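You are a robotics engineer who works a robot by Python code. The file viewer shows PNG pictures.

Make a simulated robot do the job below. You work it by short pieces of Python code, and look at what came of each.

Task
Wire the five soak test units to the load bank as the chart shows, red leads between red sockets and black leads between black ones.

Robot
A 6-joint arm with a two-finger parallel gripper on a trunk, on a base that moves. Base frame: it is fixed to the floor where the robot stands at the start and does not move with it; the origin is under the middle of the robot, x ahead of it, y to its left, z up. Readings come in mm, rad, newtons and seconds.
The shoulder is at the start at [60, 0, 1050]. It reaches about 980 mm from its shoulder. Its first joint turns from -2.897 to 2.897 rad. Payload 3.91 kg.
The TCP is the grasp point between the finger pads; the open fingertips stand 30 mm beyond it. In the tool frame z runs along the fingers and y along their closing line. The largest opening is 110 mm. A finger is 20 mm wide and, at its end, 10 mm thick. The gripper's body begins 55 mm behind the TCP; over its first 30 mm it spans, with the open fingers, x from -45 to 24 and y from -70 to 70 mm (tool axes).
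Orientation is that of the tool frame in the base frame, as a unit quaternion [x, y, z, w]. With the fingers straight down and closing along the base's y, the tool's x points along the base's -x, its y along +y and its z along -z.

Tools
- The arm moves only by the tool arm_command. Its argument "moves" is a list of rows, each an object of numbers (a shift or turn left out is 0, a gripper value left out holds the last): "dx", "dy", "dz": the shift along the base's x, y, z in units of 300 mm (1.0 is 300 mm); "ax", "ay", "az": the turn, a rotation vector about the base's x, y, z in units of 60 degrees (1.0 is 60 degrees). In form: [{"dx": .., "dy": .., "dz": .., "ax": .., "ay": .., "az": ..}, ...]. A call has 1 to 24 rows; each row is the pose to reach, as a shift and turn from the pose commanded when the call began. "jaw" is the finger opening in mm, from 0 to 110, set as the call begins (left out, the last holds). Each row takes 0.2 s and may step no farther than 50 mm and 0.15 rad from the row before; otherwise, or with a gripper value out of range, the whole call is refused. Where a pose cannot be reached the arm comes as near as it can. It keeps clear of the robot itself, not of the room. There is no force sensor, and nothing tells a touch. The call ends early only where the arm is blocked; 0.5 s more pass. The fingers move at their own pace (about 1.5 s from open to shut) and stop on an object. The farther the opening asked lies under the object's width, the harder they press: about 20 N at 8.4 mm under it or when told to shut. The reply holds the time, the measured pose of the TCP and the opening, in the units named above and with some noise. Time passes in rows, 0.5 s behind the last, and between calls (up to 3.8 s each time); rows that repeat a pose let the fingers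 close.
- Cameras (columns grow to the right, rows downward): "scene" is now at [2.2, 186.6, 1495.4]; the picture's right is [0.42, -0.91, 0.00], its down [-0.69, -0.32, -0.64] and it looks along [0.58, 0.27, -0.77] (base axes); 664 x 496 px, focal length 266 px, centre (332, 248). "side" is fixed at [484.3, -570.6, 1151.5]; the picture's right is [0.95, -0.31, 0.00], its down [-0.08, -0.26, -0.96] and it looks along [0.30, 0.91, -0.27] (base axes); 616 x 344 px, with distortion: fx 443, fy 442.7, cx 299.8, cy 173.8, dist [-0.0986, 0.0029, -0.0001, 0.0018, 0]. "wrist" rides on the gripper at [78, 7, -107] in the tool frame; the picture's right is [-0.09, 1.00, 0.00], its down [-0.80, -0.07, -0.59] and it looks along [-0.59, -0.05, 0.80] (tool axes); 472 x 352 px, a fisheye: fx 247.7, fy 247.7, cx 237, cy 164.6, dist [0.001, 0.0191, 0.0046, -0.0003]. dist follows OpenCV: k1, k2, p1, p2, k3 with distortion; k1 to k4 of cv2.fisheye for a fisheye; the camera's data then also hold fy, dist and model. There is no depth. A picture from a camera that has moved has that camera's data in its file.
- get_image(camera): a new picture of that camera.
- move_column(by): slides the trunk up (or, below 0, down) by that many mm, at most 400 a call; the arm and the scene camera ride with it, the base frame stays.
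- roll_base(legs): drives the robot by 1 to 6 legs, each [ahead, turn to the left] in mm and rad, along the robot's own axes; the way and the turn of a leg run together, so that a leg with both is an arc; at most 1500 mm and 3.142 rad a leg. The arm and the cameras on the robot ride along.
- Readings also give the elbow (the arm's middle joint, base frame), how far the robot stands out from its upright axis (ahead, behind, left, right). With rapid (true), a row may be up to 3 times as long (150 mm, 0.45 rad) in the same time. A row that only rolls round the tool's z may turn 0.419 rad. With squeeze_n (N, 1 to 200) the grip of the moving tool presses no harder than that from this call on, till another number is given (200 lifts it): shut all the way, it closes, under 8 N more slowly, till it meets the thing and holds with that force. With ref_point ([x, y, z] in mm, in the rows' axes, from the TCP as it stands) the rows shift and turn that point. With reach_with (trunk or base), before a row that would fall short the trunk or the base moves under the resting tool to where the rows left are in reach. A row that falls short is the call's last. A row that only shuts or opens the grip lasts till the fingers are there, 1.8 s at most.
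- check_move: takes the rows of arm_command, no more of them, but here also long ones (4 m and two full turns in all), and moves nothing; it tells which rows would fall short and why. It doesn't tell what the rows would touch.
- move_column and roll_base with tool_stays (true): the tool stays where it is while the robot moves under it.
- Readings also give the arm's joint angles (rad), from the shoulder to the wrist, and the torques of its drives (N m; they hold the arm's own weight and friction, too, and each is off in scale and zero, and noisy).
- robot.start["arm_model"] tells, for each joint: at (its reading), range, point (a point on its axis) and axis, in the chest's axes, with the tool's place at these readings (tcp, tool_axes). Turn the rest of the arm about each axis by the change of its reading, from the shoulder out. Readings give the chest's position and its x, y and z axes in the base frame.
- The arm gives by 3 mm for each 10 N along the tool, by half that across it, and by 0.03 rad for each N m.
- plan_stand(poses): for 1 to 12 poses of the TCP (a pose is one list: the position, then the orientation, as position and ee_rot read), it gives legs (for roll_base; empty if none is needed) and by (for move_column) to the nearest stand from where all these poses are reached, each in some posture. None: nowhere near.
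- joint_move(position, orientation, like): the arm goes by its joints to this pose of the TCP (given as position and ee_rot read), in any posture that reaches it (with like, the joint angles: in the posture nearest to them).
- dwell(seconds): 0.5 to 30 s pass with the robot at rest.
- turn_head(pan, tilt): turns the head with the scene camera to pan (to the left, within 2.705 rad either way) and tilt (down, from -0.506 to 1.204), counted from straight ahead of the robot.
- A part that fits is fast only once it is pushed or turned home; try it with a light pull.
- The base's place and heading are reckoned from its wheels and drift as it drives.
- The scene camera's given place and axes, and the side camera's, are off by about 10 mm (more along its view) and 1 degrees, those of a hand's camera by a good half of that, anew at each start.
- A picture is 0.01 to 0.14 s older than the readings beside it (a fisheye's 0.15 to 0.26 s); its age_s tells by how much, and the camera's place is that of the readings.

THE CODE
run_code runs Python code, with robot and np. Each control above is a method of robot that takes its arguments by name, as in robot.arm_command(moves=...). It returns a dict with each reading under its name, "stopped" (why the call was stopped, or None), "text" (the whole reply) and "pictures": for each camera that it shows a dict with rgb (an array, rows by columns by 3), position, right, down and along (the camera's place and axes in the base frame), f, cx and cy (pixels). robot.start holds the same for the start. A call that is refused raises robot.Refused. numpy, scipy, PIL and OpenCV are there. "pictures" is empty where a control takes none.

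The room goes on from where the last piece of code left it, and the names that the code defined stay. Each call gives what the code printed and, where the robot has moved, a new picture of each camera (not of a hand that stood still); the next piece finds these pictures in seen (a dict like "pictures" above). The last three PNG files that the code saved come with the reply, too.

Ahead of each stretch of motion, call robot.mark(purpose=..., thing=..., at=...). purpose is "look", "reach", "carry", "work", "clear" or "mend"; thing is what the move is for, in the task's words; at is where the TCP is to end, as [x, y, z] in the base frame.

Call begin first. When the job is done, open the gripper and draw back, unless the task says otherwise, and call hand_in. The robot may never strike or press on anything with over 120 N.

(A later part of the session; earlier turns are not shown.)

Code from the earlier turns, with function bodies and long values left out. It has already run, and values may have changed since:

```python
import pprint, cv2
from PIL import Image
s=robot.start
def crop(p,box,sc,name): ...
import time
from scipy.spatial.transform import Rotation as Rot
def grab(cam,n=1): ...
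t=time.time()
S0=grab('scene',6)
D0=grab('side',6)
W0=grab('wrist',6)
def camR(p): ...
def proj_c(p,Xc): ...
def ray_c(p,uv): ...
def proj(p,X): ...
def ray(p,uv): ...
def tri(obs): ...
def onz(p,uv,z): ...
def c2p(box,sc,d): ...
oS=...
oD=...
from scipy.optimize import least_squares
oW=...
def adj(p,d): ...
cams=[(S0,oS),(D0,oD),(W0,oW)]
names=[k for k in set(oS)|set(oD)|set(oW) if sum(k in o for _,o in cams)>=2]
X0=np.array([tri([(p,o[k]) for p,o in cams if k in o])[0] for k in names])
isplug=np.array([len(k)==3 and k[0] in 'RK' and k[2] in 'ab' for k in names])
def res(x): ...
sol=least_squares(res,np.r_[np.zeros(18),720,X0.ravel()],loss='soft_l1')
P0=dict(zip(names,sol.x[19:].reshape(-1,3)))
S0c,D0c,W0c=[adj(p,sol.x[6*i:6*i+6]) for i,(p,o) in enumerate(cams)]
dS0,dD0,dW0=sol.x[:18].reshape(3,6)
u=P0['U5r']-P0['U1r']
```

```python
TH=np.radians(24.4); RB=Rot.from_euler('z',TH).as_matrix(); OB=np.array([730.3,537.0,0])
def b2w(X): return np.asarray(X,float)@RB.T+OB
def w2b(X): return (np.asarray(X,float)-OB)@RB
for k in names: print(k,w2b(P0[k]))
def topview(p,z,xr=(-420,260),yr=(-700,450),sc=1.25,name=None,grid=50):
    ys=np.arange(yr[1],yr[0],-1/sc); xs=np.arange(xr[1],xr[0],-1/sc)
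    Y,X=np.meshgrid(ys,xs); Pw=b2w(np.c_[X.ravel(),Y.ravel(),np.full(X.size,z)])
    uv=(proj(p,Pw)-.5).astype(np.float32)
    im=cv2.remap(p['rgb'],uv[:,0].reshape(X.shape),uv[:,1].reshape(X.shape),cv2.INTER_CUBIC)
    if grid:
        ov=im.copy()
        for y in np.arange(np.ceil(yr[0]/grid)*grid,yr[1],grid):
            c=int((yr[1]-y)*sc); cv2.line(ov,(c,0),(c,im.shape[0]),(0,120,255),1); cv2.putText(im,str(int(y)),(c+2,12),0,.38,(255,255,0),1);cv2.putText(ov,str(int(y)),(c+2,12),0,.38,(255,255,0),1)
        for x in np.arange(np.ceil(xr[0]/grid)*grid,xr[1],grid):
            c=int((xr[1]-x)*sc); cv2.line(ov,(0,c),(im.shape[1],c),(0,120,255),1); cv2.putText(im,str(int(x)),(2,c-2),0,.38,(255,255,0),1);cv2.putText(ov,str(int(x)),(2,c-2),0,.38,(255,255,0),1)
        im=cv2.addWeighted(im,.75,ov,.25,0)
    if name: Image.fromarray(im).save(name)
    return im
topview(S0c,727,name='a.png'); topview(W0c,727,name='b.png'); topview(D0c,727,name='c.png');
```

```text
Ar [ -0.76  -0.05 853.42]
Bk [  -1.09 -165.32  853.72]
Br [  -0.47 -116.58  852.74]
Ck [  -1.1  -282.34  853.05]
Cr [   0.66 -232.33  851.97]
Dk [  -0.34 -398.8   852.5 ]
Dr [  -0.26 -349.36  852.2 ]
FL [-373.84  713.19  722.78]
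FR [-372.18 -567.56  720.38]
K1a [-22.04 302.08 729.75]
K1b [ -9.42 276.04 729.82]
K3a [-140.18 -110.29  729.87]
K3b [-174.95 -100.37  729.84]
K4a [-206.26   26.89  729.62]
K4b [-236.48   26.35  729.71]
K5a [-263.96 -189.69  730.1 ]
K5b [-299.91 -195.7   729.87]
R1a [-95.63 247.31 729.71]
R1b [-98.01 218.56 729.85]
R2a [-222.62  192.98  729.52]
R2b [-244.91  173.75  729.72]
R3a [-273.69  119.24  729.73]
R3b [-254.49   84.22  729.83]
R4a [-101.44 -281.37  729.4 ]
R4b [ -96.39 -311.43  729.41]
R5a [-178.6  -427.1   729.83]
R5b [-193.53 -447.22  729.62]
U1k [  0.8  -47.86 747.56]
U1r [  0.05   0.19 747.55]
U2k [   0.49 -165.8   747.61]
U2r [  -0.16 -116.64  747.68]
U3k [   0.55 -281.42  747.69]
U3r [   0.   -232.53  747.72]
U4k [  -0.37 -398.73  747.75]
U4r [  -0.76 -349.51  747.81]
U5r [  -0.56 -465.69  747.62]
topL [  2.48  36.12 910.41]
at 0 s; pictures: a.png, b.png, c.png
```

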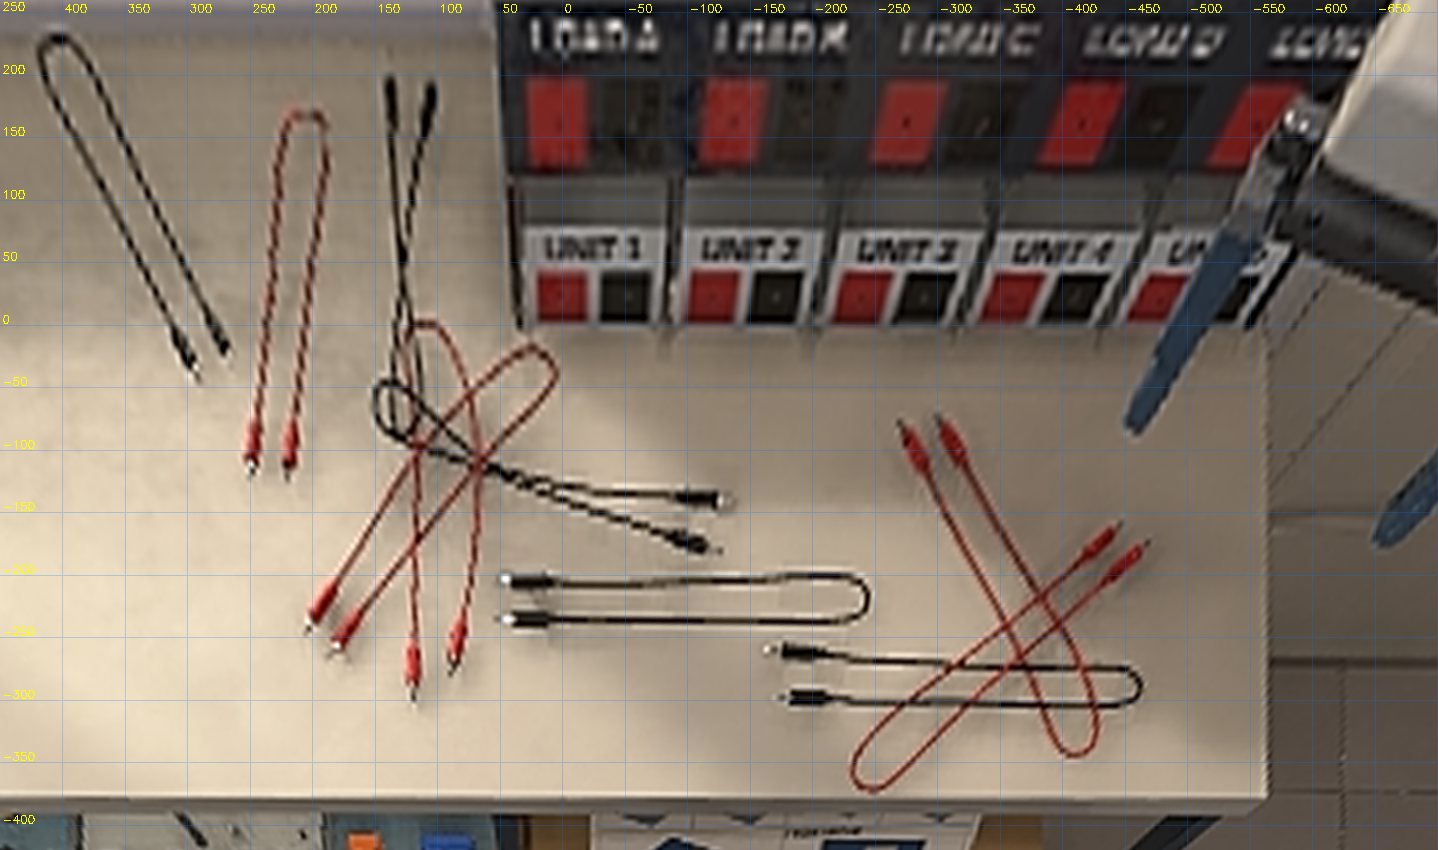

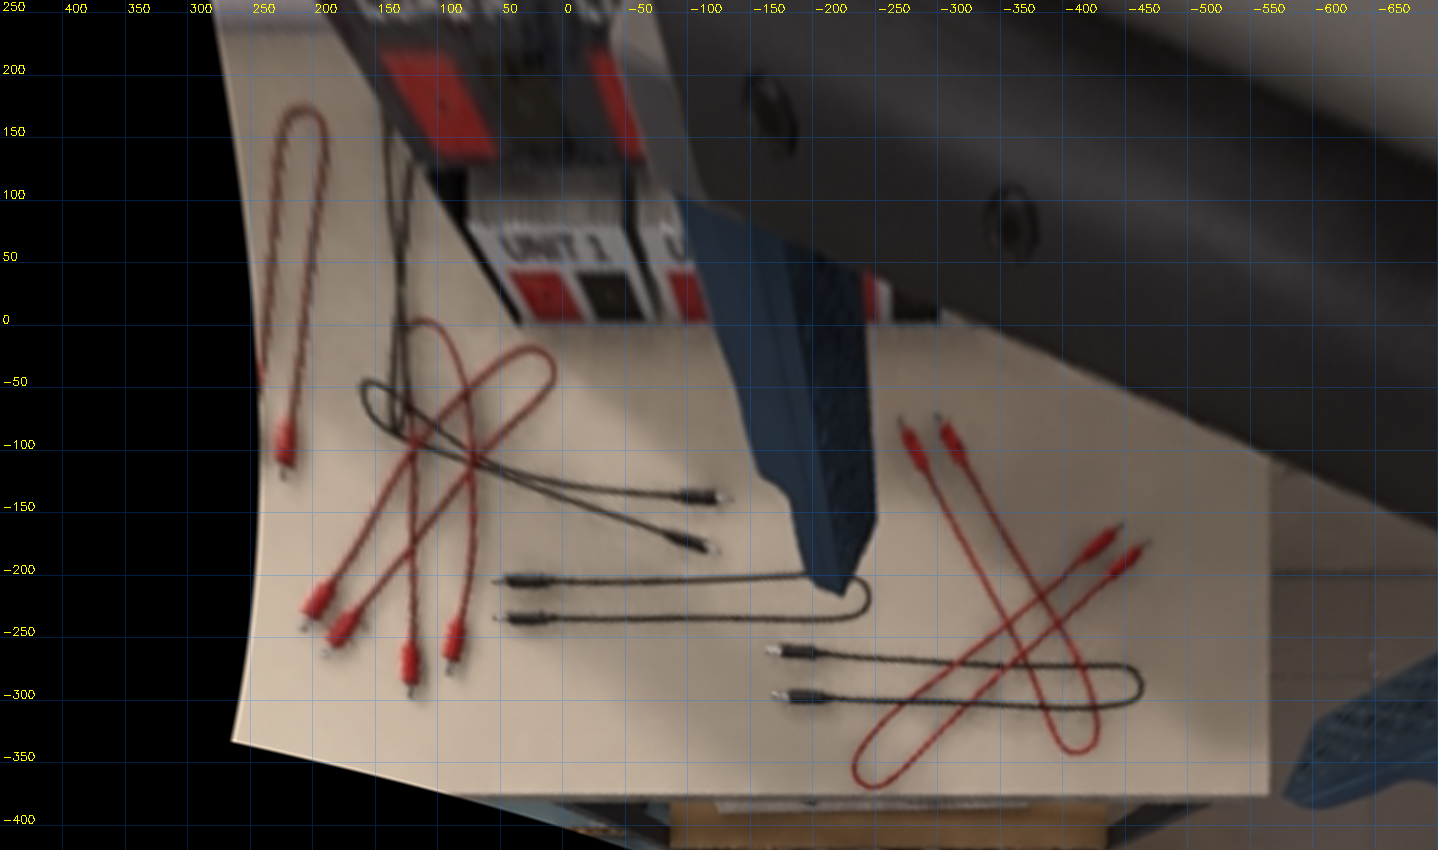

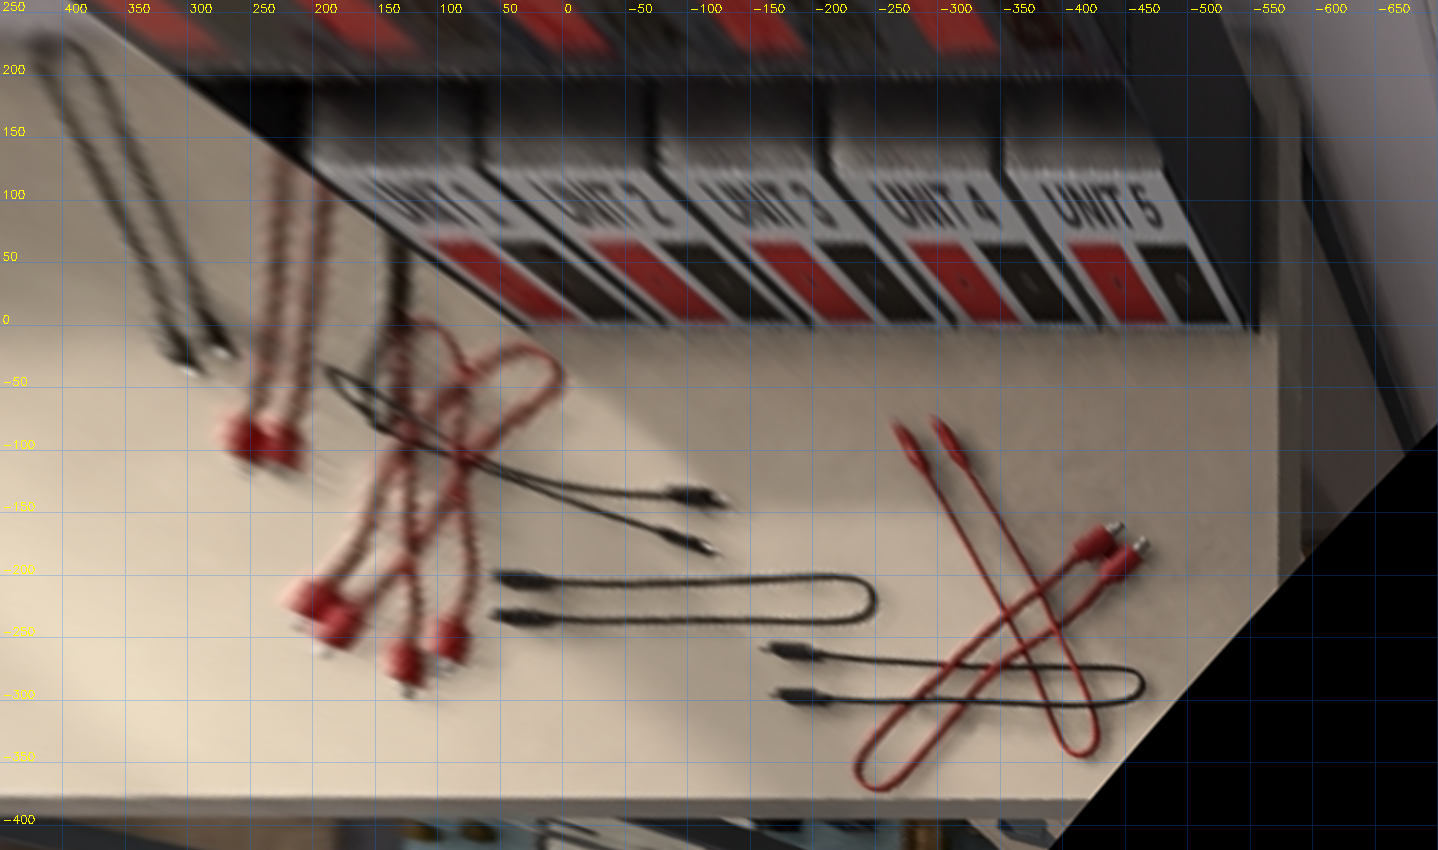

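```python
AM=s['arm_model']; JI=[0,1,3,4,5,6]
q_at=np.array(AM['at'])[JI]; q_rng=np.array(AM['range'])[JI]; Jp=np.array(AM['point'])[JI]; Ja=np.array(AM['axis'])[JI]; Ja/=np.linalg.norm(Ja,axis=1,keepdims=True)
tcp0=np.array(AM['tcp']); Rt0=np.array(AM['tool_axes']).T
def rodr(a,t):
    K=np.array([[0,-a[2],a[1]],[a[2],0,-a[0]],[-a[1],a[0],0]]); return np.eye(3)+np.sin(t)*K+(1-np.cos(t))*K@K
def fk(q,full=False):
    R=np.eye(3);t=np.zeros(3);ps=[];ax=[]
    for i in range(6):
        ps.append(R@Jp[i]+t); ax.append(R@Ja[i])
        Ri=rodr(Ja[i],q[i]-q_at[i]); t=t+R@(Jp[i]-Ri@Jp[i]); R=R@Ri
    p=R@tcp0+t
    return (p,R@Rt0,np.array(ps),np.array(ax)) if full else (p,R@Rt0)
def ik(p,R,q,n=40,lim=False):
    q=np.array(q,float)
    for it in range(n):
        pc,Rc,ps,ax=fk(q,True); e=np.r_[(p-pc)/300,Rot.from_matrix(R@Rc.T).as_rotvec()]
        if np.abs(e).max()<2e-5: break
        J=np.r_[np.cross(ax,pc-ps).T/300,ax.T]
        dq=np.linalg.solve(J.T@J+1e-5*np.eye(6),J.T@e); m=np.abs(dq).max(); q+=dq*min(1,.3/m)
        if lim: q=np.clip(q,q_rng[:,0],q_rng[:,1])
    return q,np.abs(e).max()
def Rz(a): return rodr([0,0,1],a)
def Ry(a): return rodr([0,1,0],a)
def Rx(a): return rodr([1,0,0],a)
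RD=np.diag([-1.,1,-1])
def toolR(yaw,phi): # degrees; pin direction yaw, lean phi (fingers point ahead and down)
    return Rz(np.radians(yaw))@Ry(-np.radians(phi))@RD
print(toolR(0,30), w2b([0,0,0]))
print('upper',np.linalg.norm(Jp[2]-Jp[1]),'fore',np.linalg.norm(Jp[4]-Jp[2]))
crop(D0,(95,0,185,125),7,'a.png'); crop(W0,(60,100,420,260),3.8,'b.png'); crop(S0,(420,140,560,260),7,'c.png')
# chart
oc=c2p((0,0),1,dict(a=(352,170),b=(358,81),c=(504,81)))
od=c2p((0,0),1,dict(a=(289,148),b=(289.5,26),c=(454,19)))
for k in oc: X,e=tri([(S0c,oc[k]),(D0c,od[k])]); print(k,w2b(X),e)
```

```text
[[-0.87  0.    0.5 ]
 [ 0.    1.    0.  ]
 [-0.5   0.   -0.87]] [-886.91 -187.35    0.  ]
upper 401.77348095662063 fore 371.93727965881556
a [ 27.98 -99.64 917.01] [array([ 0. , -0.2]), array([-0.1,  0.2])]
b [  27.01  -99.92 1208.27] [array([-0.,  0.]), array([ 0., -0.])]
c [  27.36 -515.38 1207.52] [array([ 0.3, -0.4]), array([-0.3,  0.6])]
at 0 s; pictures: a.png, b.png, c.png
```

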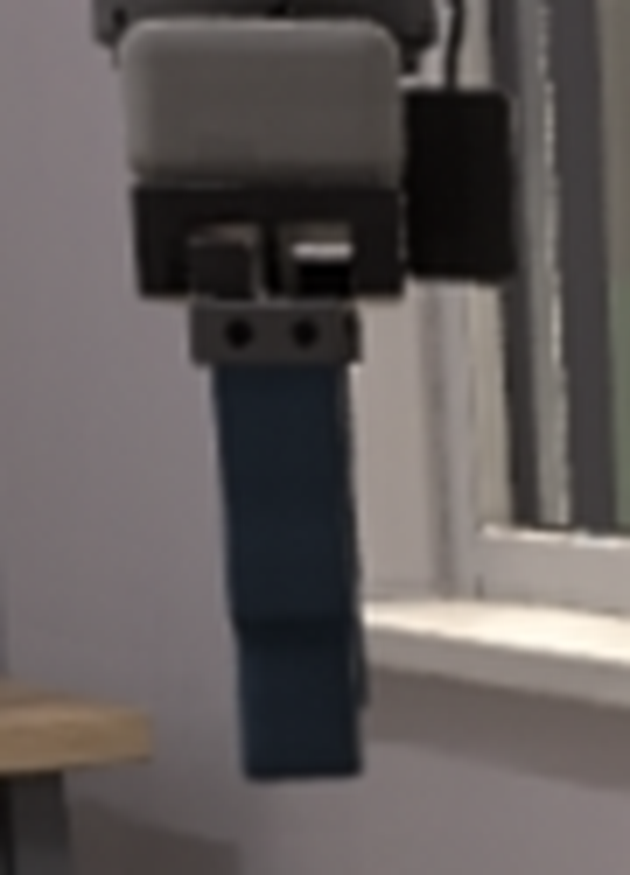

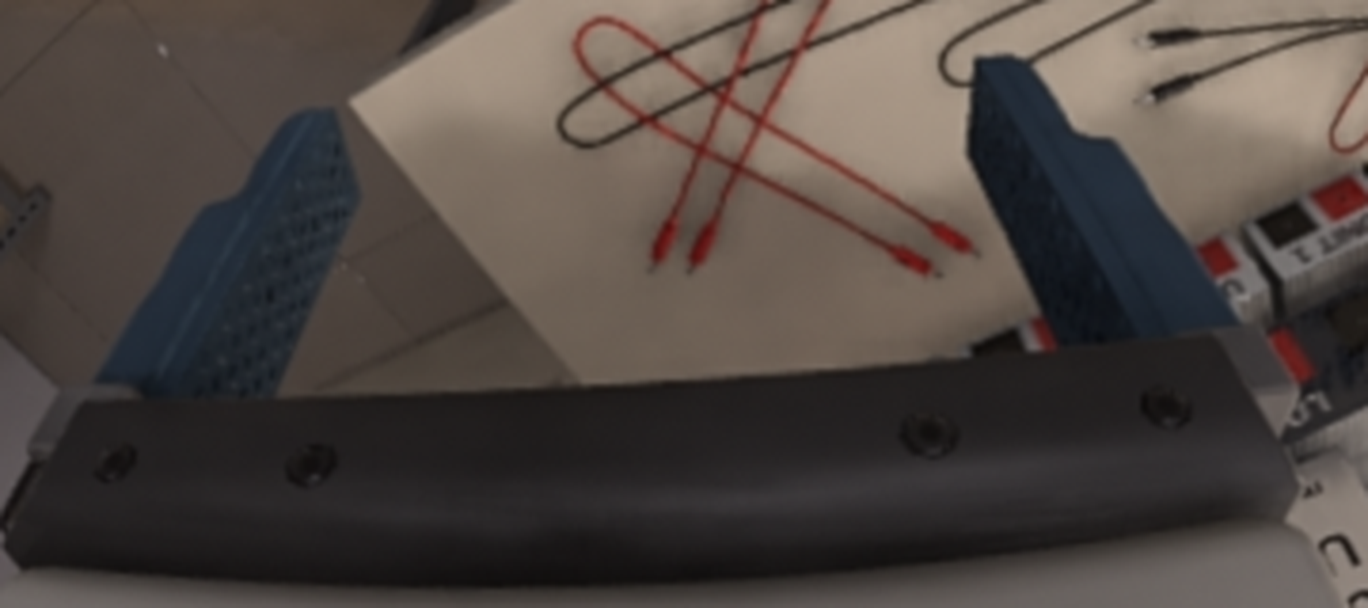

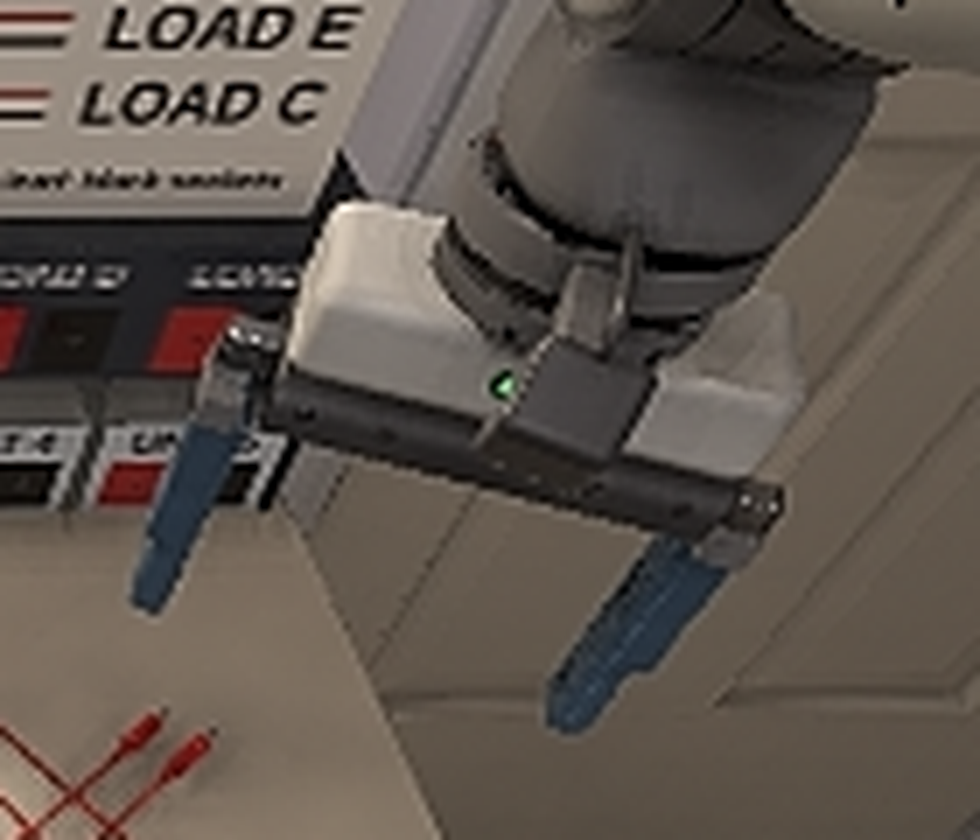

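```python
plugs0=dict(R5a=(-179,-427,-52),R5b=(-194,-447,-52),R4a=(-101,-281,28),R4b=(-96,-311,28),K5a=(-264,-190,86),K5b=(-300,-196,87),K4a=(-206,27,90),K4b=(-236,26,90),K3a=(-140,-110,-93),K3b=(-175,-100,-108),
 R3a=(-274,119,180),R3b=(-254,84,168),R2a=(-223,193,147),R2b=(-245,174,140),R1a=(-96,247,175),R1b=(-98,219,175),K1a=(-22,302,-152),K1b=(-9,276,-152),K2a=(190,138,2),K2b=(185,105,-12))
SY={'1':0,'2':-116.5,'3':-233,'4':-349.5,'5':-466}
socks={}
for i,(n,y) in enumerate(SY.items()):
    for c,o in (('r',0),('k',-48.5)):
        socks['U'+n+c]=(0,y+o,747.6); socks['ABCDE'[i]+c]=(0,y+o,852.8)
def ik_an(p,R):
    # seed by geometry, J5>0 branch
    w=p-R[:,2]*205; az=np.arctan2(w[1],w[0]-60); best=None
    for j6 in (-2.5,-1.2,0,1.2,2.5):
        q,e=ik(p,R,[-az,.4,1.5,0,1.,j6],60)
        if e<1e-3:
            if q[4]<0: q[3]+=np.pi; q[4]*=-1; q[5]+=np.pi
            q=(q+np.pi)%(2*np.pi)-np.pi; return q
    return None
def stand_eval(bx,by,hd,cz,items,phi=30):
    for k in items:
        if k in plugs0: x,y,yaw=plugs0[k]; g=np.array([x,y,729.])
        else: g=np.array(socks[k])+[-20,0,0]; yaw=0
        R=toolR(yaw,phi); p=g-R[:,2]*28
        Rb=Rz(np.radians(hd)); q=ik_an(Rb.T@(p-[bx,by,cz]),Rb.T@R)
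        print(k, None if q is None else (q, 'OK' if np.all((q>q_rng[:,0]+.03)&(q<q_rng[:,1]-.03)) else 'LIMIT'))
stand_eval(-780,-230,0,930,['R5a','R4a','K5a','K5b','K4a','K4b','K3a','K3b','R3a','R3b','R2a','R2b','U5k','U4r','U3r','U2r','U1r','Ek','Cr','Ar'])
print()
stand_eval(-700,100,0,930,['R3a','R3b','R2a','R2b','R1a','R1b','K1a','K1b','K2a','K2b','U2k','U1r','Dk','Bk','Ar'])
```

```text
R5a (array([ 0.22,  0.62,  2.  , -1.28,  0.34,  1.88]), 'OK')
R4a (array([ 0.2 ,  0.69,  1.84,  1.06,  0.37, -1.65]), 'OK')
K5a (array([ 0.17,  0.58,  2.08,  0.85,  0.72, -2.39]), 'OK')
K5b (array([ 0.2 ,  0.54,  2.19,  0.87,  0.7 , -2.47]), 'OK')
K4a (array([-0.27,  0.7 ,  1.82,  0.89,  0.67, -2.03]), 'OK')
K4b (array([-0.28,  0.66,  1.92,  0.95,  0.63, -2.09]), 'OK')
K3a (array([-0.38,  0.89,  1.43, -0.53,  1.13,  2.31]), 'OK')
K3b (array([-0.39,  0.88,  1.44, -0.42,  1.21,  2.51]), 'OK')
R3a (array([-0.56,  0.95,  1.28,  0.27,  1.37, -2.71]), 'OK')
R3b (array([-0.46,  0.92,  1.35,  0.33,  1.31, -2.63]), 'OK')
R2a (array([-0.54,  1.04,  1.11,  0.49,  1.28, -2.23]), 'OK')
R2b (array([-0.53,  0.93,  1.33,  0.55,  1.14, -2.21]), 'OK')
U5k (array([ 0.45,  0.9 ,  1.35,  0.5 ,  0.47, -0.86]), 'OK')
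U4r (array([ 0.2 ,  0.78,  1.58,  0.37,  0.28, -0.53]), 'OK')
U3r (array([ 0.  ,  0.76,  1.63,  0.01,  0.23, -0.02]), 'OK')
U2r (array([-0.19,  0.78,  1.58, -0.36,  0.28,  0.51]), 'OK')
U1r (array([-0.38,  0.85,  1.45, -0.49,  0.4 ,  0.79]), 'OK')
Ek (array([ 0.45,  0.76,  1.29,  0.37,  0.64, -0.7 ]), 'OK')
Cr (array([ 0.  ,  0.61,  1.58,  0.01,  0.43, -0.01]), 'OK')
Ar (array([-0.38,  0.71,  1.39, -0.34,  0.57,  0.62]), 'OK')

R3a (array([-0.04,  0.63,  1.99,  0.02,  1.05, -3.12]), 'LIMIT')
R3b (array([ 0.08,  0.65,  1.93,  0.07,  1.08, -3.06]), 'LIMIT')
R2a (array([-0.06,  0.68,  1.88,  0.35,  1.05, -2.75]), 'OK')
R2b (array([ 0.  ,  0.63,  1.99,  0.4 ,  0.98, -2.74]), 'OK')
R1a (array([-0.2 ,  0.98,  1.22,  0.15,  1.44, -2.91]), 'OK')
R1b (array([-0.16,  0.97,  1.26,  0.13,  1.43, -2.94]), 'OK')
K1a (array([-0.34,  1.33,  0.49, -0.08,  1.83,  2.99]), 'LIMIT')
K1b (array([-0.3 ,  1.37,  0.41, -0.1 ,  1.87,  2.95]), 'OK')
K2a (array([-0.05,  1.1 ,  0.98, -0.01,  0.54,  0.02]), 'OK')
K2b (array([-0.04,  1.09,  1.  , -0.24,  0.55,  0.42]), 'OK')
U2k (array([ 0.48,  0.73,  1.68,  0.77,  0.34, -1.17]), 'OK')
U1r (array([ 0.2 ,  0.64,  1.89,  0.76,  0.14, -0.93]), 'OK')
Dk (array([ 0.78,  0.94,  0.95,  0.46,  0.91, -1.  ]), 'OK')
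Bk (array([ 0.48,  0.58,  1.63,  0.5 ,  0.51, -0.87]), 'OK')
Ar (array([ 0.2 ,  0.46,  1.84,  0.29,  0.34, -0.45]), 'OK')
at 0 s; pictures: none, as the robot has not moved
```

```python
D1=grab('side',12)
crop(D1,(170,275,350,344),8,'a.png'); crop(D1,(125,180,255,250),10,'b.png')
crop(W0,(200,80,310,160),10,'c.png')
```

```text
at 0 s; pictures: a.png, b.png, c.png
```

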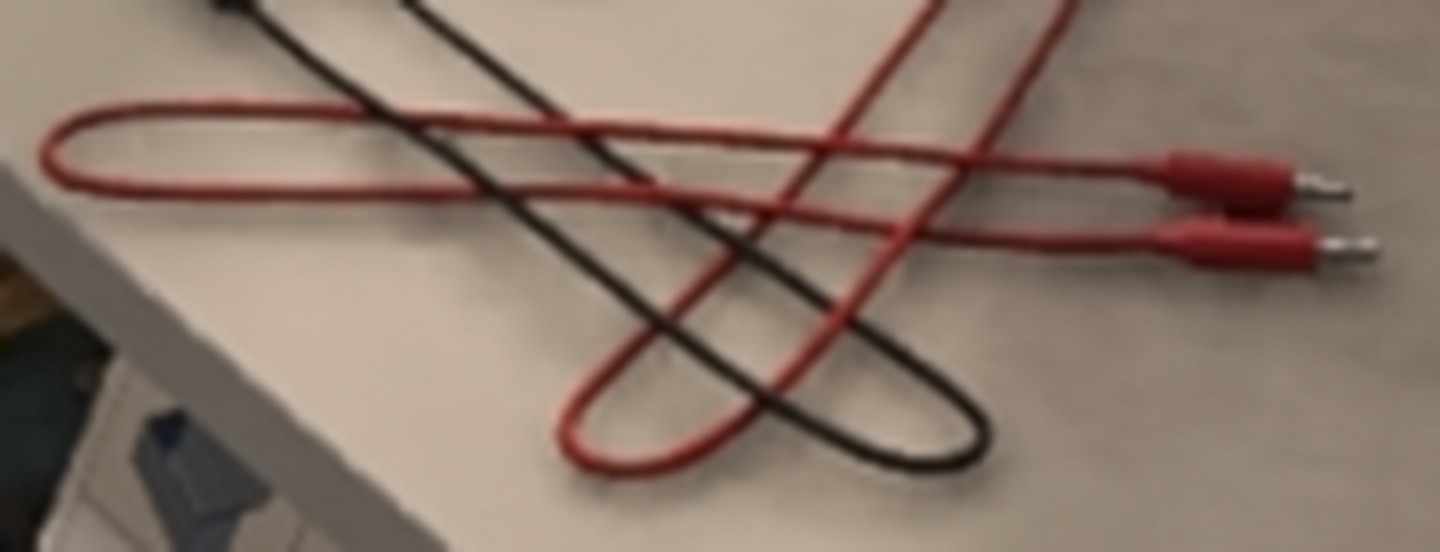

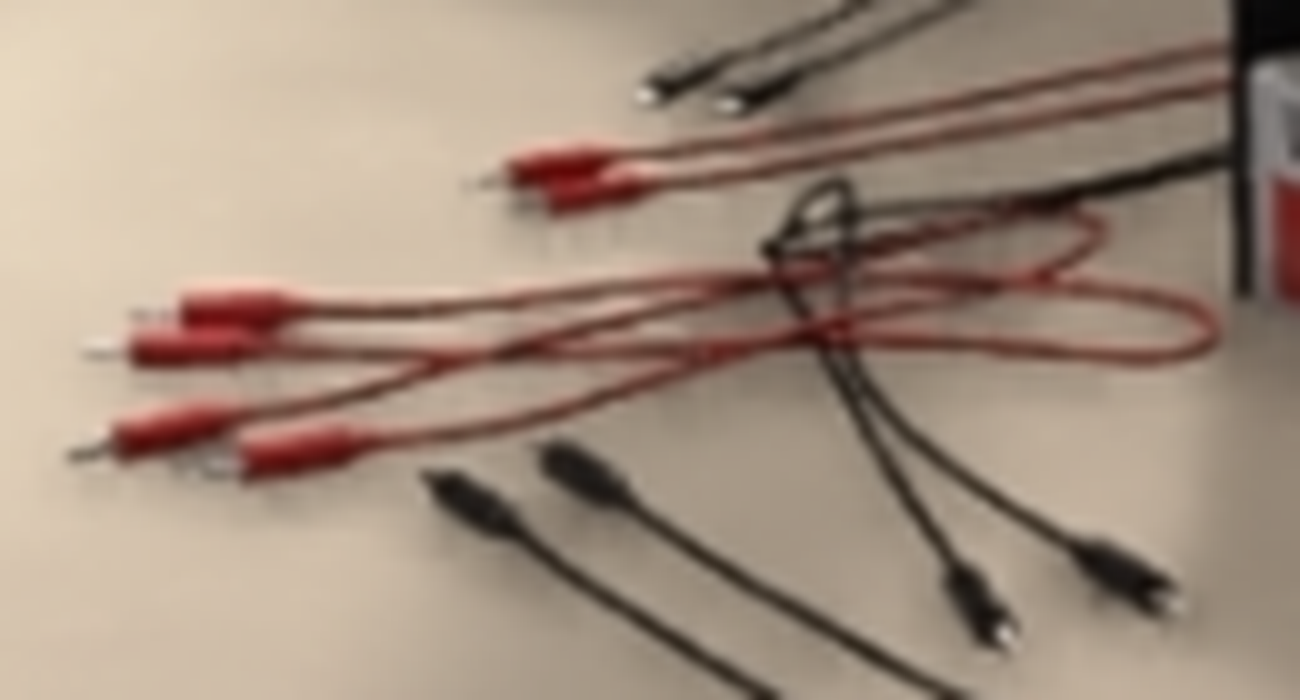

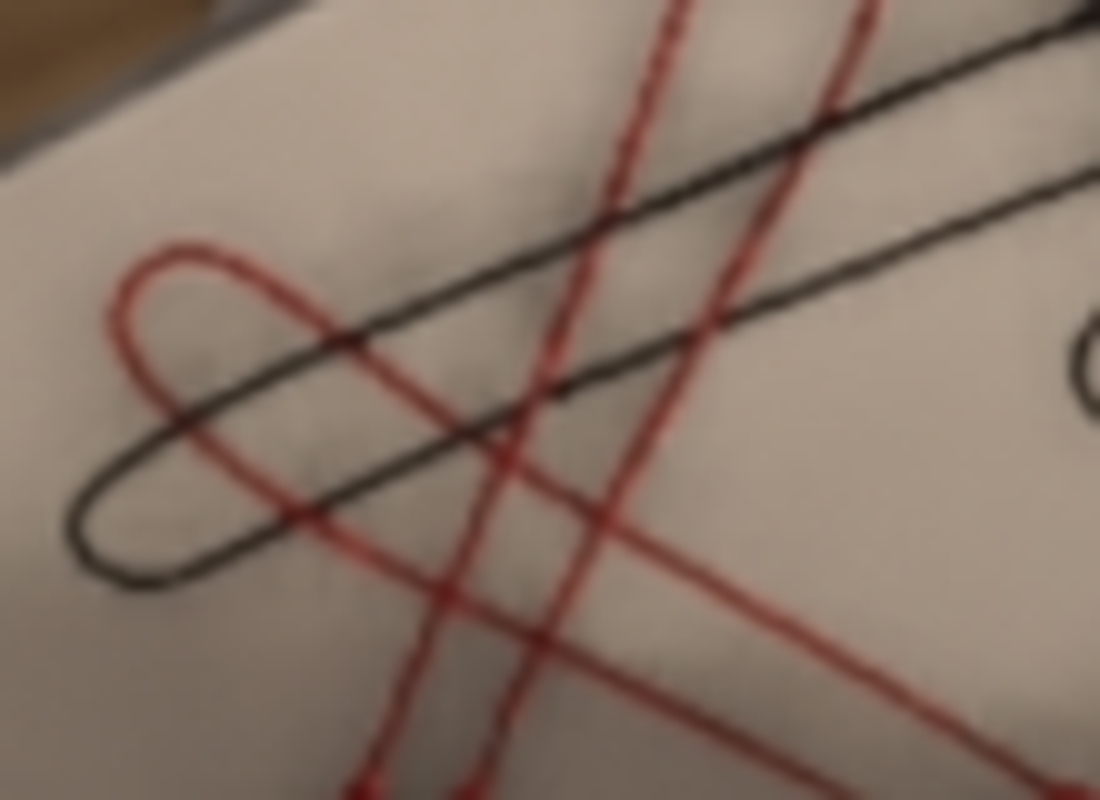

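```python
LOG=[]
def rd(r):
    global last
    last={k:v for k,v in r.items() if k not in('pictures','text')}; LOG.append(last); return last
robot.mark(purpose='reach',thing='black lead for unit 5',at=b2w([-320,-200,850]).tolist())
r=robot.roll_base(legs=[[105,0.428]]); print(r['text'])
r=robot.move_column(by=-195); print(r['text'])
r=robot.turn_head(pan=-0.15,tilt=0.75); rd(r); print(r['text'])
```

```text
time_s: 2.0
position: [496.2, 273.7, 1109.1]
ee_rot: [-0.215, 0.977, 0.0, 0.0]
gripper_width: 110.1
joint angles: [-0.18, 0.063, 0.0, 1.977, 0.0, 1.101, 0.18]
joint torques: [0.52, -11.32, -0.95, -8.43, -0.1, -0.17, -0.01]
elbow: [210.2, 71.7, 1445.7]
trunk travel left (down, up): [-475.0, 135.0]
robot x, y, heading: [106.3, 10.4, 0.434]
stands out: [512.0, 260.0, 273.0, 263.0]
chest position: [107.4, 11.0, 1049.6]
chest axes: [[0.9073, 0.4205, -0.0003], [-0.4205, 0.9073, -0.0003], [0.0002, 0.0004, 1.0]]
head pan, tilt: [0.435, 0.873]
time_s: 4.9
position: [496.7, 273.8, 912.4]
ee_rot: [-0.215, 0.977, 0.0, 0.0]
gripper_width: 110.1
joint angles: [-0.18, 0.065, 0.0, 1.977, 0.0, 1.1, 0.18]
joint torques: [0.83, -11.05, -0.64, -7.69, -0.02, -0.21, -0.01]
elbow: [211.6, 74.7, 1251.4]
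trunk travel left (down, up): [-280.0, 330.0]
robot x, y, heading: [106.2, 10.4, 0.434]
stands out: [512.0, 260.0, 273.0, 263.0]
chest position: [107.1, 11.0, 855.3]
chest axes: [[0.9072, 0.4206, -0.0001], [-0.4206, 0.9072, -0.0001], [0.0001, 0.0001, 1.0]]
head pan, tilt: [0.435, 0.873]
time_s: 6.3
position: [496.7, 273.8, 912.0]
ee_rot: [-0.215, 0.977, 0.0, 0.0]
gripper_width: 110.1
joint angles: [-0.18, 0.065, 0.0, 1.977, 0.0, 1.1, 0.18]
joint torques: [0.72, -11.08, -0.79, -7.74, 0.01, -0.14, -0.06]
elbow: [214.3, 74.0, 1251.8]
trunk travel left (down, up): [-280.0, 330.0]
robot x, y, heading: [106.2, 10.4, 0.434]
stands out: [512.0, 260.0, 263.0, 263.0]
chest position: [107.1, 10.9, 855.3]
chest axes: [[0.9072, 0.4206, -0.0001], [-0.4206, 0.9072, 0.0], [0.0001, 0.0001, 1.0]]
head pan, tilt: [-0.148, 0.752]
at 6 s; pictures: scene, wrist, side
```

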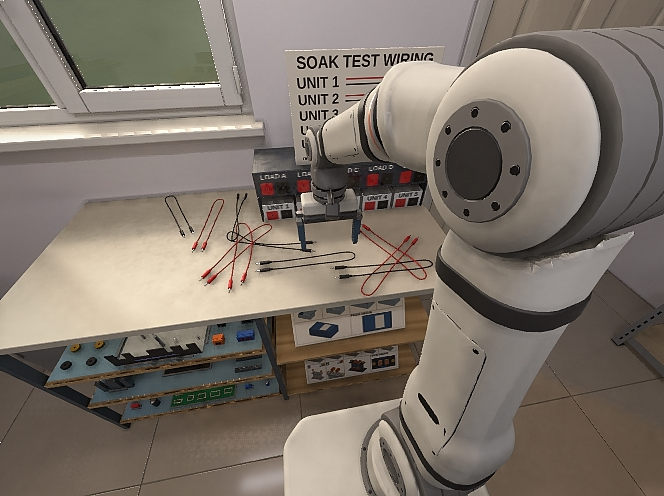

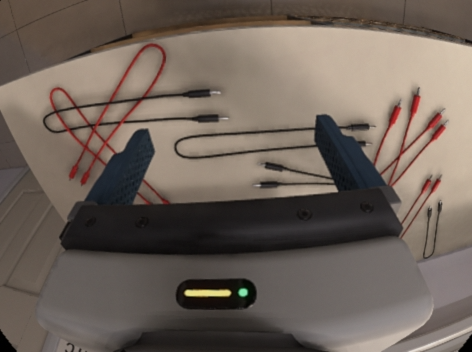

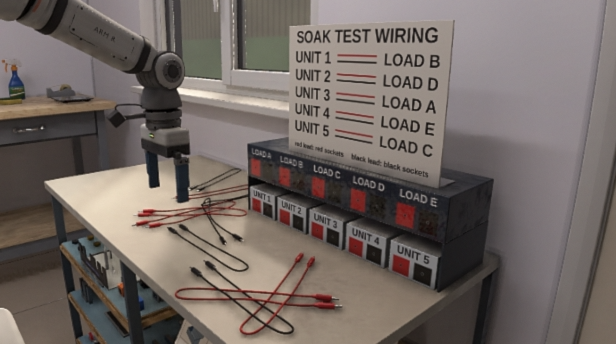

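```python
W1=grab('wrist',6); S1=grab('scene',6); D2=grab('side',6)
print(W1['position'],W1['along'],W1['right'],S1['position'])
Rt=Rot.from_quat(last['ee_rot']).as_matrix(); print((W1['position']-last['position'])@Rt, (Rt.T@camR(W1)).T.round(4).tolist())
Rt_=RD; print((W0['position']-s['position'])@Rt_, (Rt_.T@camR(W0)).T.round(4).tolist())
W1c=adj(W1,dW0)
topview(W1c,729,xr=(-400,-50),yr=(-500,280),sc=1.8,name='a.png')
crop(W1,(170,80,240,135),14,'b.png'); crop(D2,(100,70,210,215),6,'c.png')
```

```text
[ 422.4  245.4 1017.7] [ 0.56  0.2  -0.8 ] [-0.34  0.94  0.  ] [  63.8  141.7 1311.6]
[  79.36    5.41 -105.7 ] [[-0.0852, 0.9964, -0.0005], [-0.8008, -0.0687, -0.595], [-0.5928, -0.0503, 0.8038]]
[  77.6    6.5 -105.5] [[-0.0873, 0.9962, 0.0009], [-0.8013, -0.0697, -0.5942], [-0.5919, -0.0526, 0.8043]]
at 6 s; pictures: a.png, b.png, c.png
```

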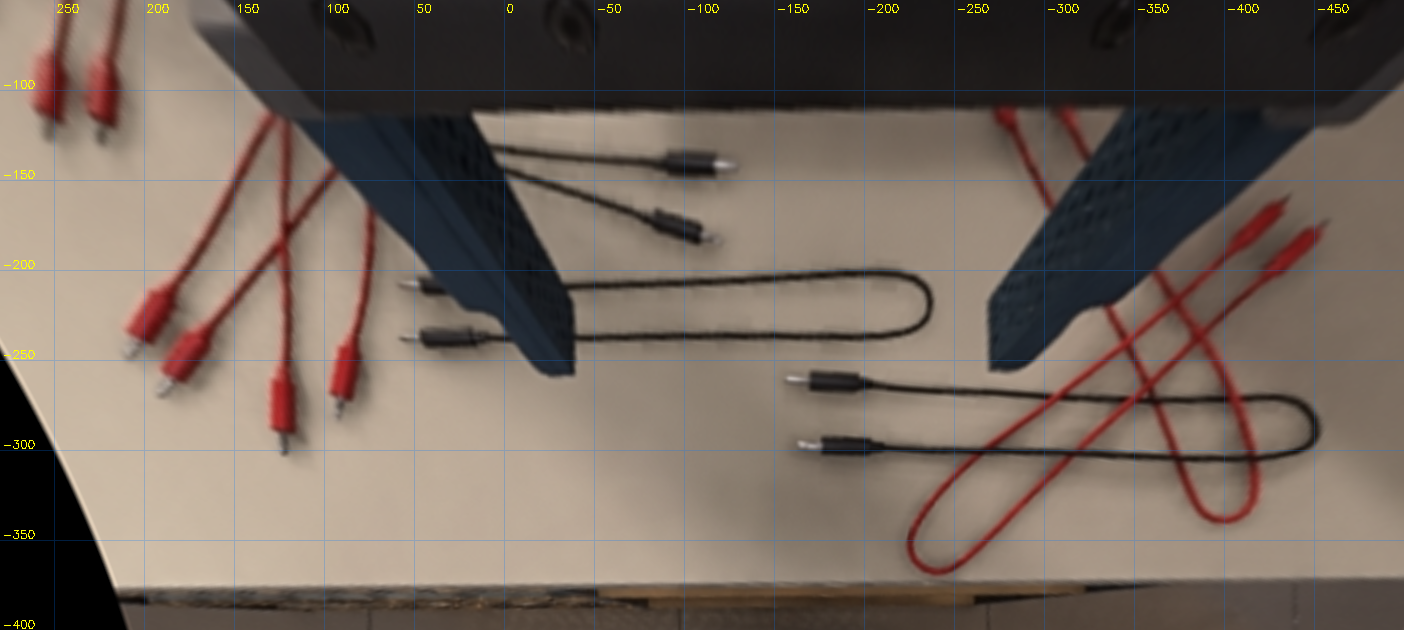

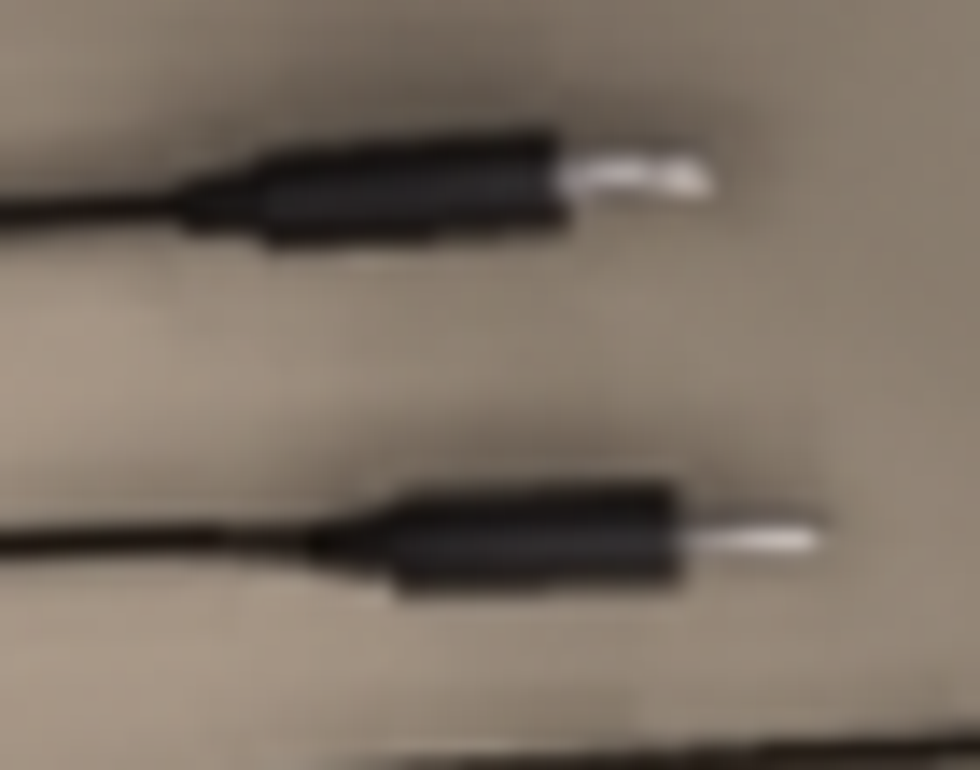

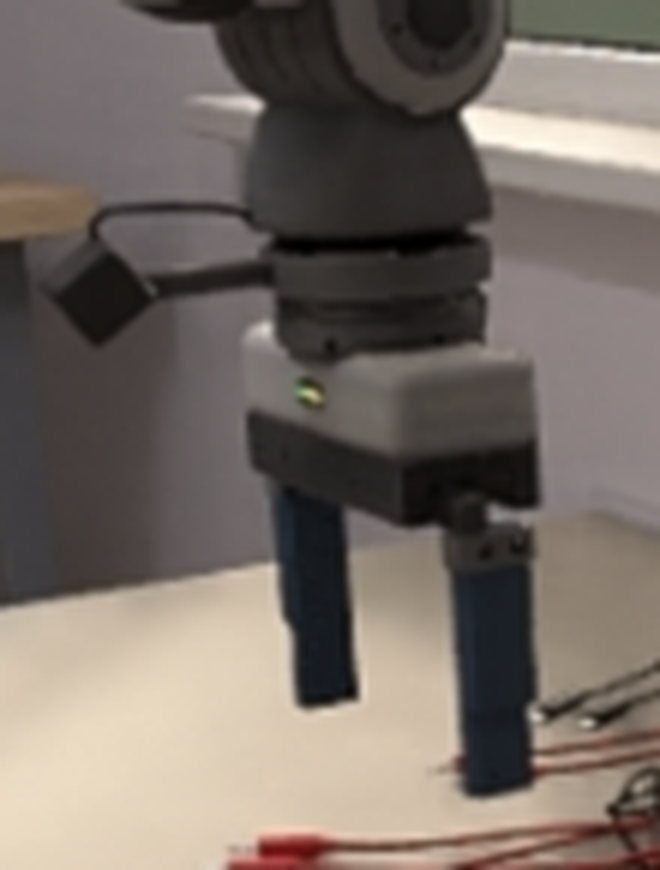

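```python
from scipy.interpolate import PchipInterpolator
PHI=25.; ZT=724.
print('seen', (seen['wrist']['position']-last['position'])@Rt, seen['wrist']['position'], W1['position'])
def meas(rr=None):
    rr=rr or last; return np.array(rr['position']),Rot.from_quat(rr['ee_rot']).as_matrix()
CMD=list(meas())
def pose5(p,R):
    Rb=RB.T@R; F=w2b(p+R[:,2]*30); yaw=np.degrees(np.arctan2(-Rb[0,1],Rb[1,1]))
    Rl=Rz(-np.radians(yaw))@Rb; return np.r_[F,yaw,np.degrees(np.arctan2(Rl[0,2],-Rl[2,2]))]
def from5(v):
    R=RB@toolR(v[3],v[4]); return b2w(v[:3])-R[:,2]*30,R
YAW=[0.]
def cur5():
    v=pose5(*CMD); v[3]+=360*np.round((YAW[0]-v[3])/360); return v
def path(wps,vmax=42,wmax=.125,ease=True,start=None,vend=None):
    W=np.array([cur5() if start is None else start]+[list(w) for w in wps],float)
    d=np.maximum(np.linalg.norm(np.diff(W[:,:3],axis=0),axis=1)/vmax,np.radians(np.hypot(*np.diff(W[:,3:],axis=0).T))/wmax)+1e-6
    t=np.r_[0,np.cumsum(d)]; f=PchipInterpolator(t,W); tt=np.linspace(0,t[-1],400); V=f(tt); Ps=[from5(v) for v in V]
    dp=np.linalg.norm(np.diff([p for p,_ in Ps],axis=0),axis=1); da=np.radians(np.hypot(*np.diff(V[:,3:],axis=0).T))
    c=np.r_[0,np.cumsum(np.maximum(dp/vmax,da/wmax)+1e-9)]; L=c[-1]
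    n=max(1,int(np.ceil(L+(1.6 if ease and L>.3 else 0))))
    w=np.ones(n)
    if ease and n>=2: w[0]=.45; w[-1]=.3
    if ease and n>=5: w[1]=.85; w[-2]=.7
    cs=np.cumsum(w)/w.sum()*L
    return [f(np.interp(x,c,tt)) for x in cs]
GP=np.array([[x,y,z] for x,ys,z in [(10,(-25,25),30),(-10,(-25,25),30),(24,(-70,0,70),-55),(-24,(-70,70),-55),(-45,(-20,20),-58),(-45,(-20,20),-92),(24,(-70,70),-105),(-24,(-70,70),-105),(95,(-12,26),-105),(108,(-12,26),-125),(70,(-12,26),-110),(85,(-12,26),-140)] for y in ys])
def boxd(P,lo,hi): return np.linalg.norm(np.maximum(np.maximum(np.array(lo)-P,P-np.array(hi)),0),axis=1)
OBST=[([0,-552,700],[190,38,912]),([26,-518,900],[34,-98,1210]),([235,-2000,0],[400,2000,2500]),([150,170,950],[400,2000,1010])]
def clear(p,R,ps=None):
    P=w2b(GP@R.T+p); c=min(boxd(P,*o).min() for o in OBST)
    ca=1e9
    if ps is not None:
        A=w2b(np.r_[np.linspace(ps[2],ps[4],8),np.linspace(ps[4],p-R[:,2]*125,3)]); ca=min(boxd(A,*o).min() for o in OBST)-58
    return c,ca,P[4:,2].min()-ZT
def sim(V,q=None,show=True):
    C=np.array(last['chest position']); Rc=np.array(last['chest axes']).T
    q=np.array(last['joint angles'])[JI] if q is None else q; Q=[q];cl=[];em=0
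    for v in V:
        p,R=from5(v); q,e=ik(Rc.T@(p-C),Rc.T@R,q); Q.append(q); em=max(em,e)
        cl.append(clear(p,R,fk(q,True)[2]@Rc.T+C))
    Q=np.array(Q); mg=np.minimum(Q-q_rng[:,0],q_rng[:,1]-Q).min(0)
    ok=em<1e-3 and mg.min()>.02
    if show: print('rows',len(V),'ok',ok,'q_end',Q[-1],'margin',mg,'maxstep %.2f'%np.abs(np.diff(Q,axis=0)).max(),'minJ5 %.2f'%Q[:,4].min(),'clear hand/arm/table',np.min(cl,0))
    return ok,Q,np.min(cl,0)
def run(V,jaw=None,check=True,**kw):
    if check:
        ok,Q,cl=sim(V); assert ok,'path not ok'
    for i in range(0,len(V),24):
        rows=[]
        for v in V[i:i+24]:
            p,R=from5(v); d=(p-CMD[0])/300; a=Rot.from_matrix(R@CMD[1].T).as_rotvec()/(np.pi/3)
            rows.append(dict(zip(('dx','dy','dz','ax','ay','az'),map(float,np.r_[d,a]))))
        a=dict(moves=rows,**kw)
        if jaw is not None: a['jaw']=float(jaw)
        r=robot.arm_command(**a); rd(r); CMD[0],CMD[1]=p,R; YAW[0]=v[3]
        last['cmd5']=np.array(v); last['wcam']=r['pictures'].get('wrist',{}).get('position')
        if r['stopped']: print('STOPPED',r['stopped'],r['text']); break
    m=pose5(*meas()); m[3]+=360*np.round((v[3]-m[3])/360)
    print('t',last['time_s'],'cmd',np.array(v),'meas-cmd',m-v,'jaw',last['gripper_width'],'tq',last['joint torques'])
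    return r
print(cur5())
V=path([(-297.5,-189.5,ZT+50,88,PHI)]); ok,Q,_=sim(V); print(np.array(V))
V2=path([(-297,-190,ZT+6,88,PHI),(-290,-205,ZT+60,80,PHI),(-200,-400,ZT+80,35,PHI),(-90,-510,ZT+35,3,PHI),(-45,-514,ZT+24,0,PHI),(-13,-514,ZT+24,0,PHI)],start=V[-1]); sim(V2,Q[-1]);
```

```text
seen [  79.36    5.41 -105.7 ] [ 422.4  245.4 1017.7] [ 422.4  245.4 1017.7]
[-321.46 -143.19  882.      0.42    0.  ]
rows 15 ok True q_end [ 0.17  0.28  2.1   0.57  0.9  -2.08] margin [2.68 1.51 0.39 2.3  0.91 0.92] maxstep 0.21 minJ5 0.74 clear hand/arm/table [228.04 241.8  116.89]
[[-320.65 -144.76  878.35    3.38    0.85]
 [-319.12 -147.72  871.44    8.98    2.44]
 [-317.32 -151.2   863.32   15.57    4.32]
 [-315.52 -154.68  855.2    22.15    6.2 ]
 [-313.72 -158.16  847.08   28.74    8.08]
 [-311.91 -161.64  838.96   35.32    9.96]
 [-310.11 -165.13  830.84   41.91   11.84]
 [-308.31 -168.61  822.72   48.49   13.72]
 [-306.51 -172.09  814.6    55.08   15.6 ]
 [-304.71 -175.57  806.48   61.66   17.48]
 [-302.91 -179.05  798.36   68.25   19.36]
 [-301.1  -182.54  790.24   74.83   21.24]
 [-299.3  -186.02  782.12   81.42   23.12]
 [-298.04 -188.46  776.44   86.02   24.44]
 [-297.5  -189.5   774.     88.     25.  ]]
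rows 17 ok True q_end [ 0.45  0.86  1.15  0.27  0.75 -0.61] margin [2.33 1.19 0.44 2.25 1.11 0.86] maxstep 0.18 minJ5 0.65 clear hand/arm/table [ 3.94 20.51 82.96]
at 6 s; pictures: none, as the robot has not moved
```

```python
PIC=[]
def snap(tag,n=4,cam='wrist'):
    p=grab(cam,n); p['tag']=tag; p['last']=dict(last); p['cmd']=(CMD[0].copy(),CMD[1].copy())
    if cam=='wrist':
        PIC.append(p); pm,Rm=meas(); print('cam in tool (meas)',(p['position']-pm)@Rm,'(cmd)',(p['position']-CMD[0])@CMD[1],'rot',np.degrees(Rot.from_matrix((Rm.T@camR(p)).T@RCT0).as_rotvec()),np.degrees(Rot.from_matrix((CMD[1].T@camR(p)).T@RCT0).as_rotvec()))
    return p
RCT0=RD.T@camR(W0)
def mark(purpose,thing,v): robot.mark(purpose=purpose,thing=thing,at=[float(x) for x in from5(np.array(v,float))[0].round(0)])
mark('reach','black lead for unit 5',(-297.5,-189.5,ZT+6,88,PHI))
run(V,jaw=22); W2=snap('pre1')
crop(W2,(150,30,330,215),6,'a.png')
```

```text
rows 15 ok True q_end [ 0.17  0.28  2.1   0.57  0.9  -2.08] margin [2.68 1.51 0.39 2.3  0.91 0.92] maxstep 0.21 minJ5 0.74 clear hand/arm/table [228.04 241.8  116.89]
t 9.7 cmd [-297.5 -189.5  774.    88.    25. ] meas-cmd [-1.08 -0.91  0.05 -0.06  0.18] jaw 21.7 tq [0.98, -14.72, -0.66, -6.82, 0.3, 0.08, -0.02]
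cam in tool (meas) [  79.27    8.44 -106.82] (cmd) [  80.55    9.99 -106.98] rot [-0.03 -0.06 -0.19] [ 0.17  0.08 -0.03]
at 10 s; pictures: scene, wrist, side, a.png
```

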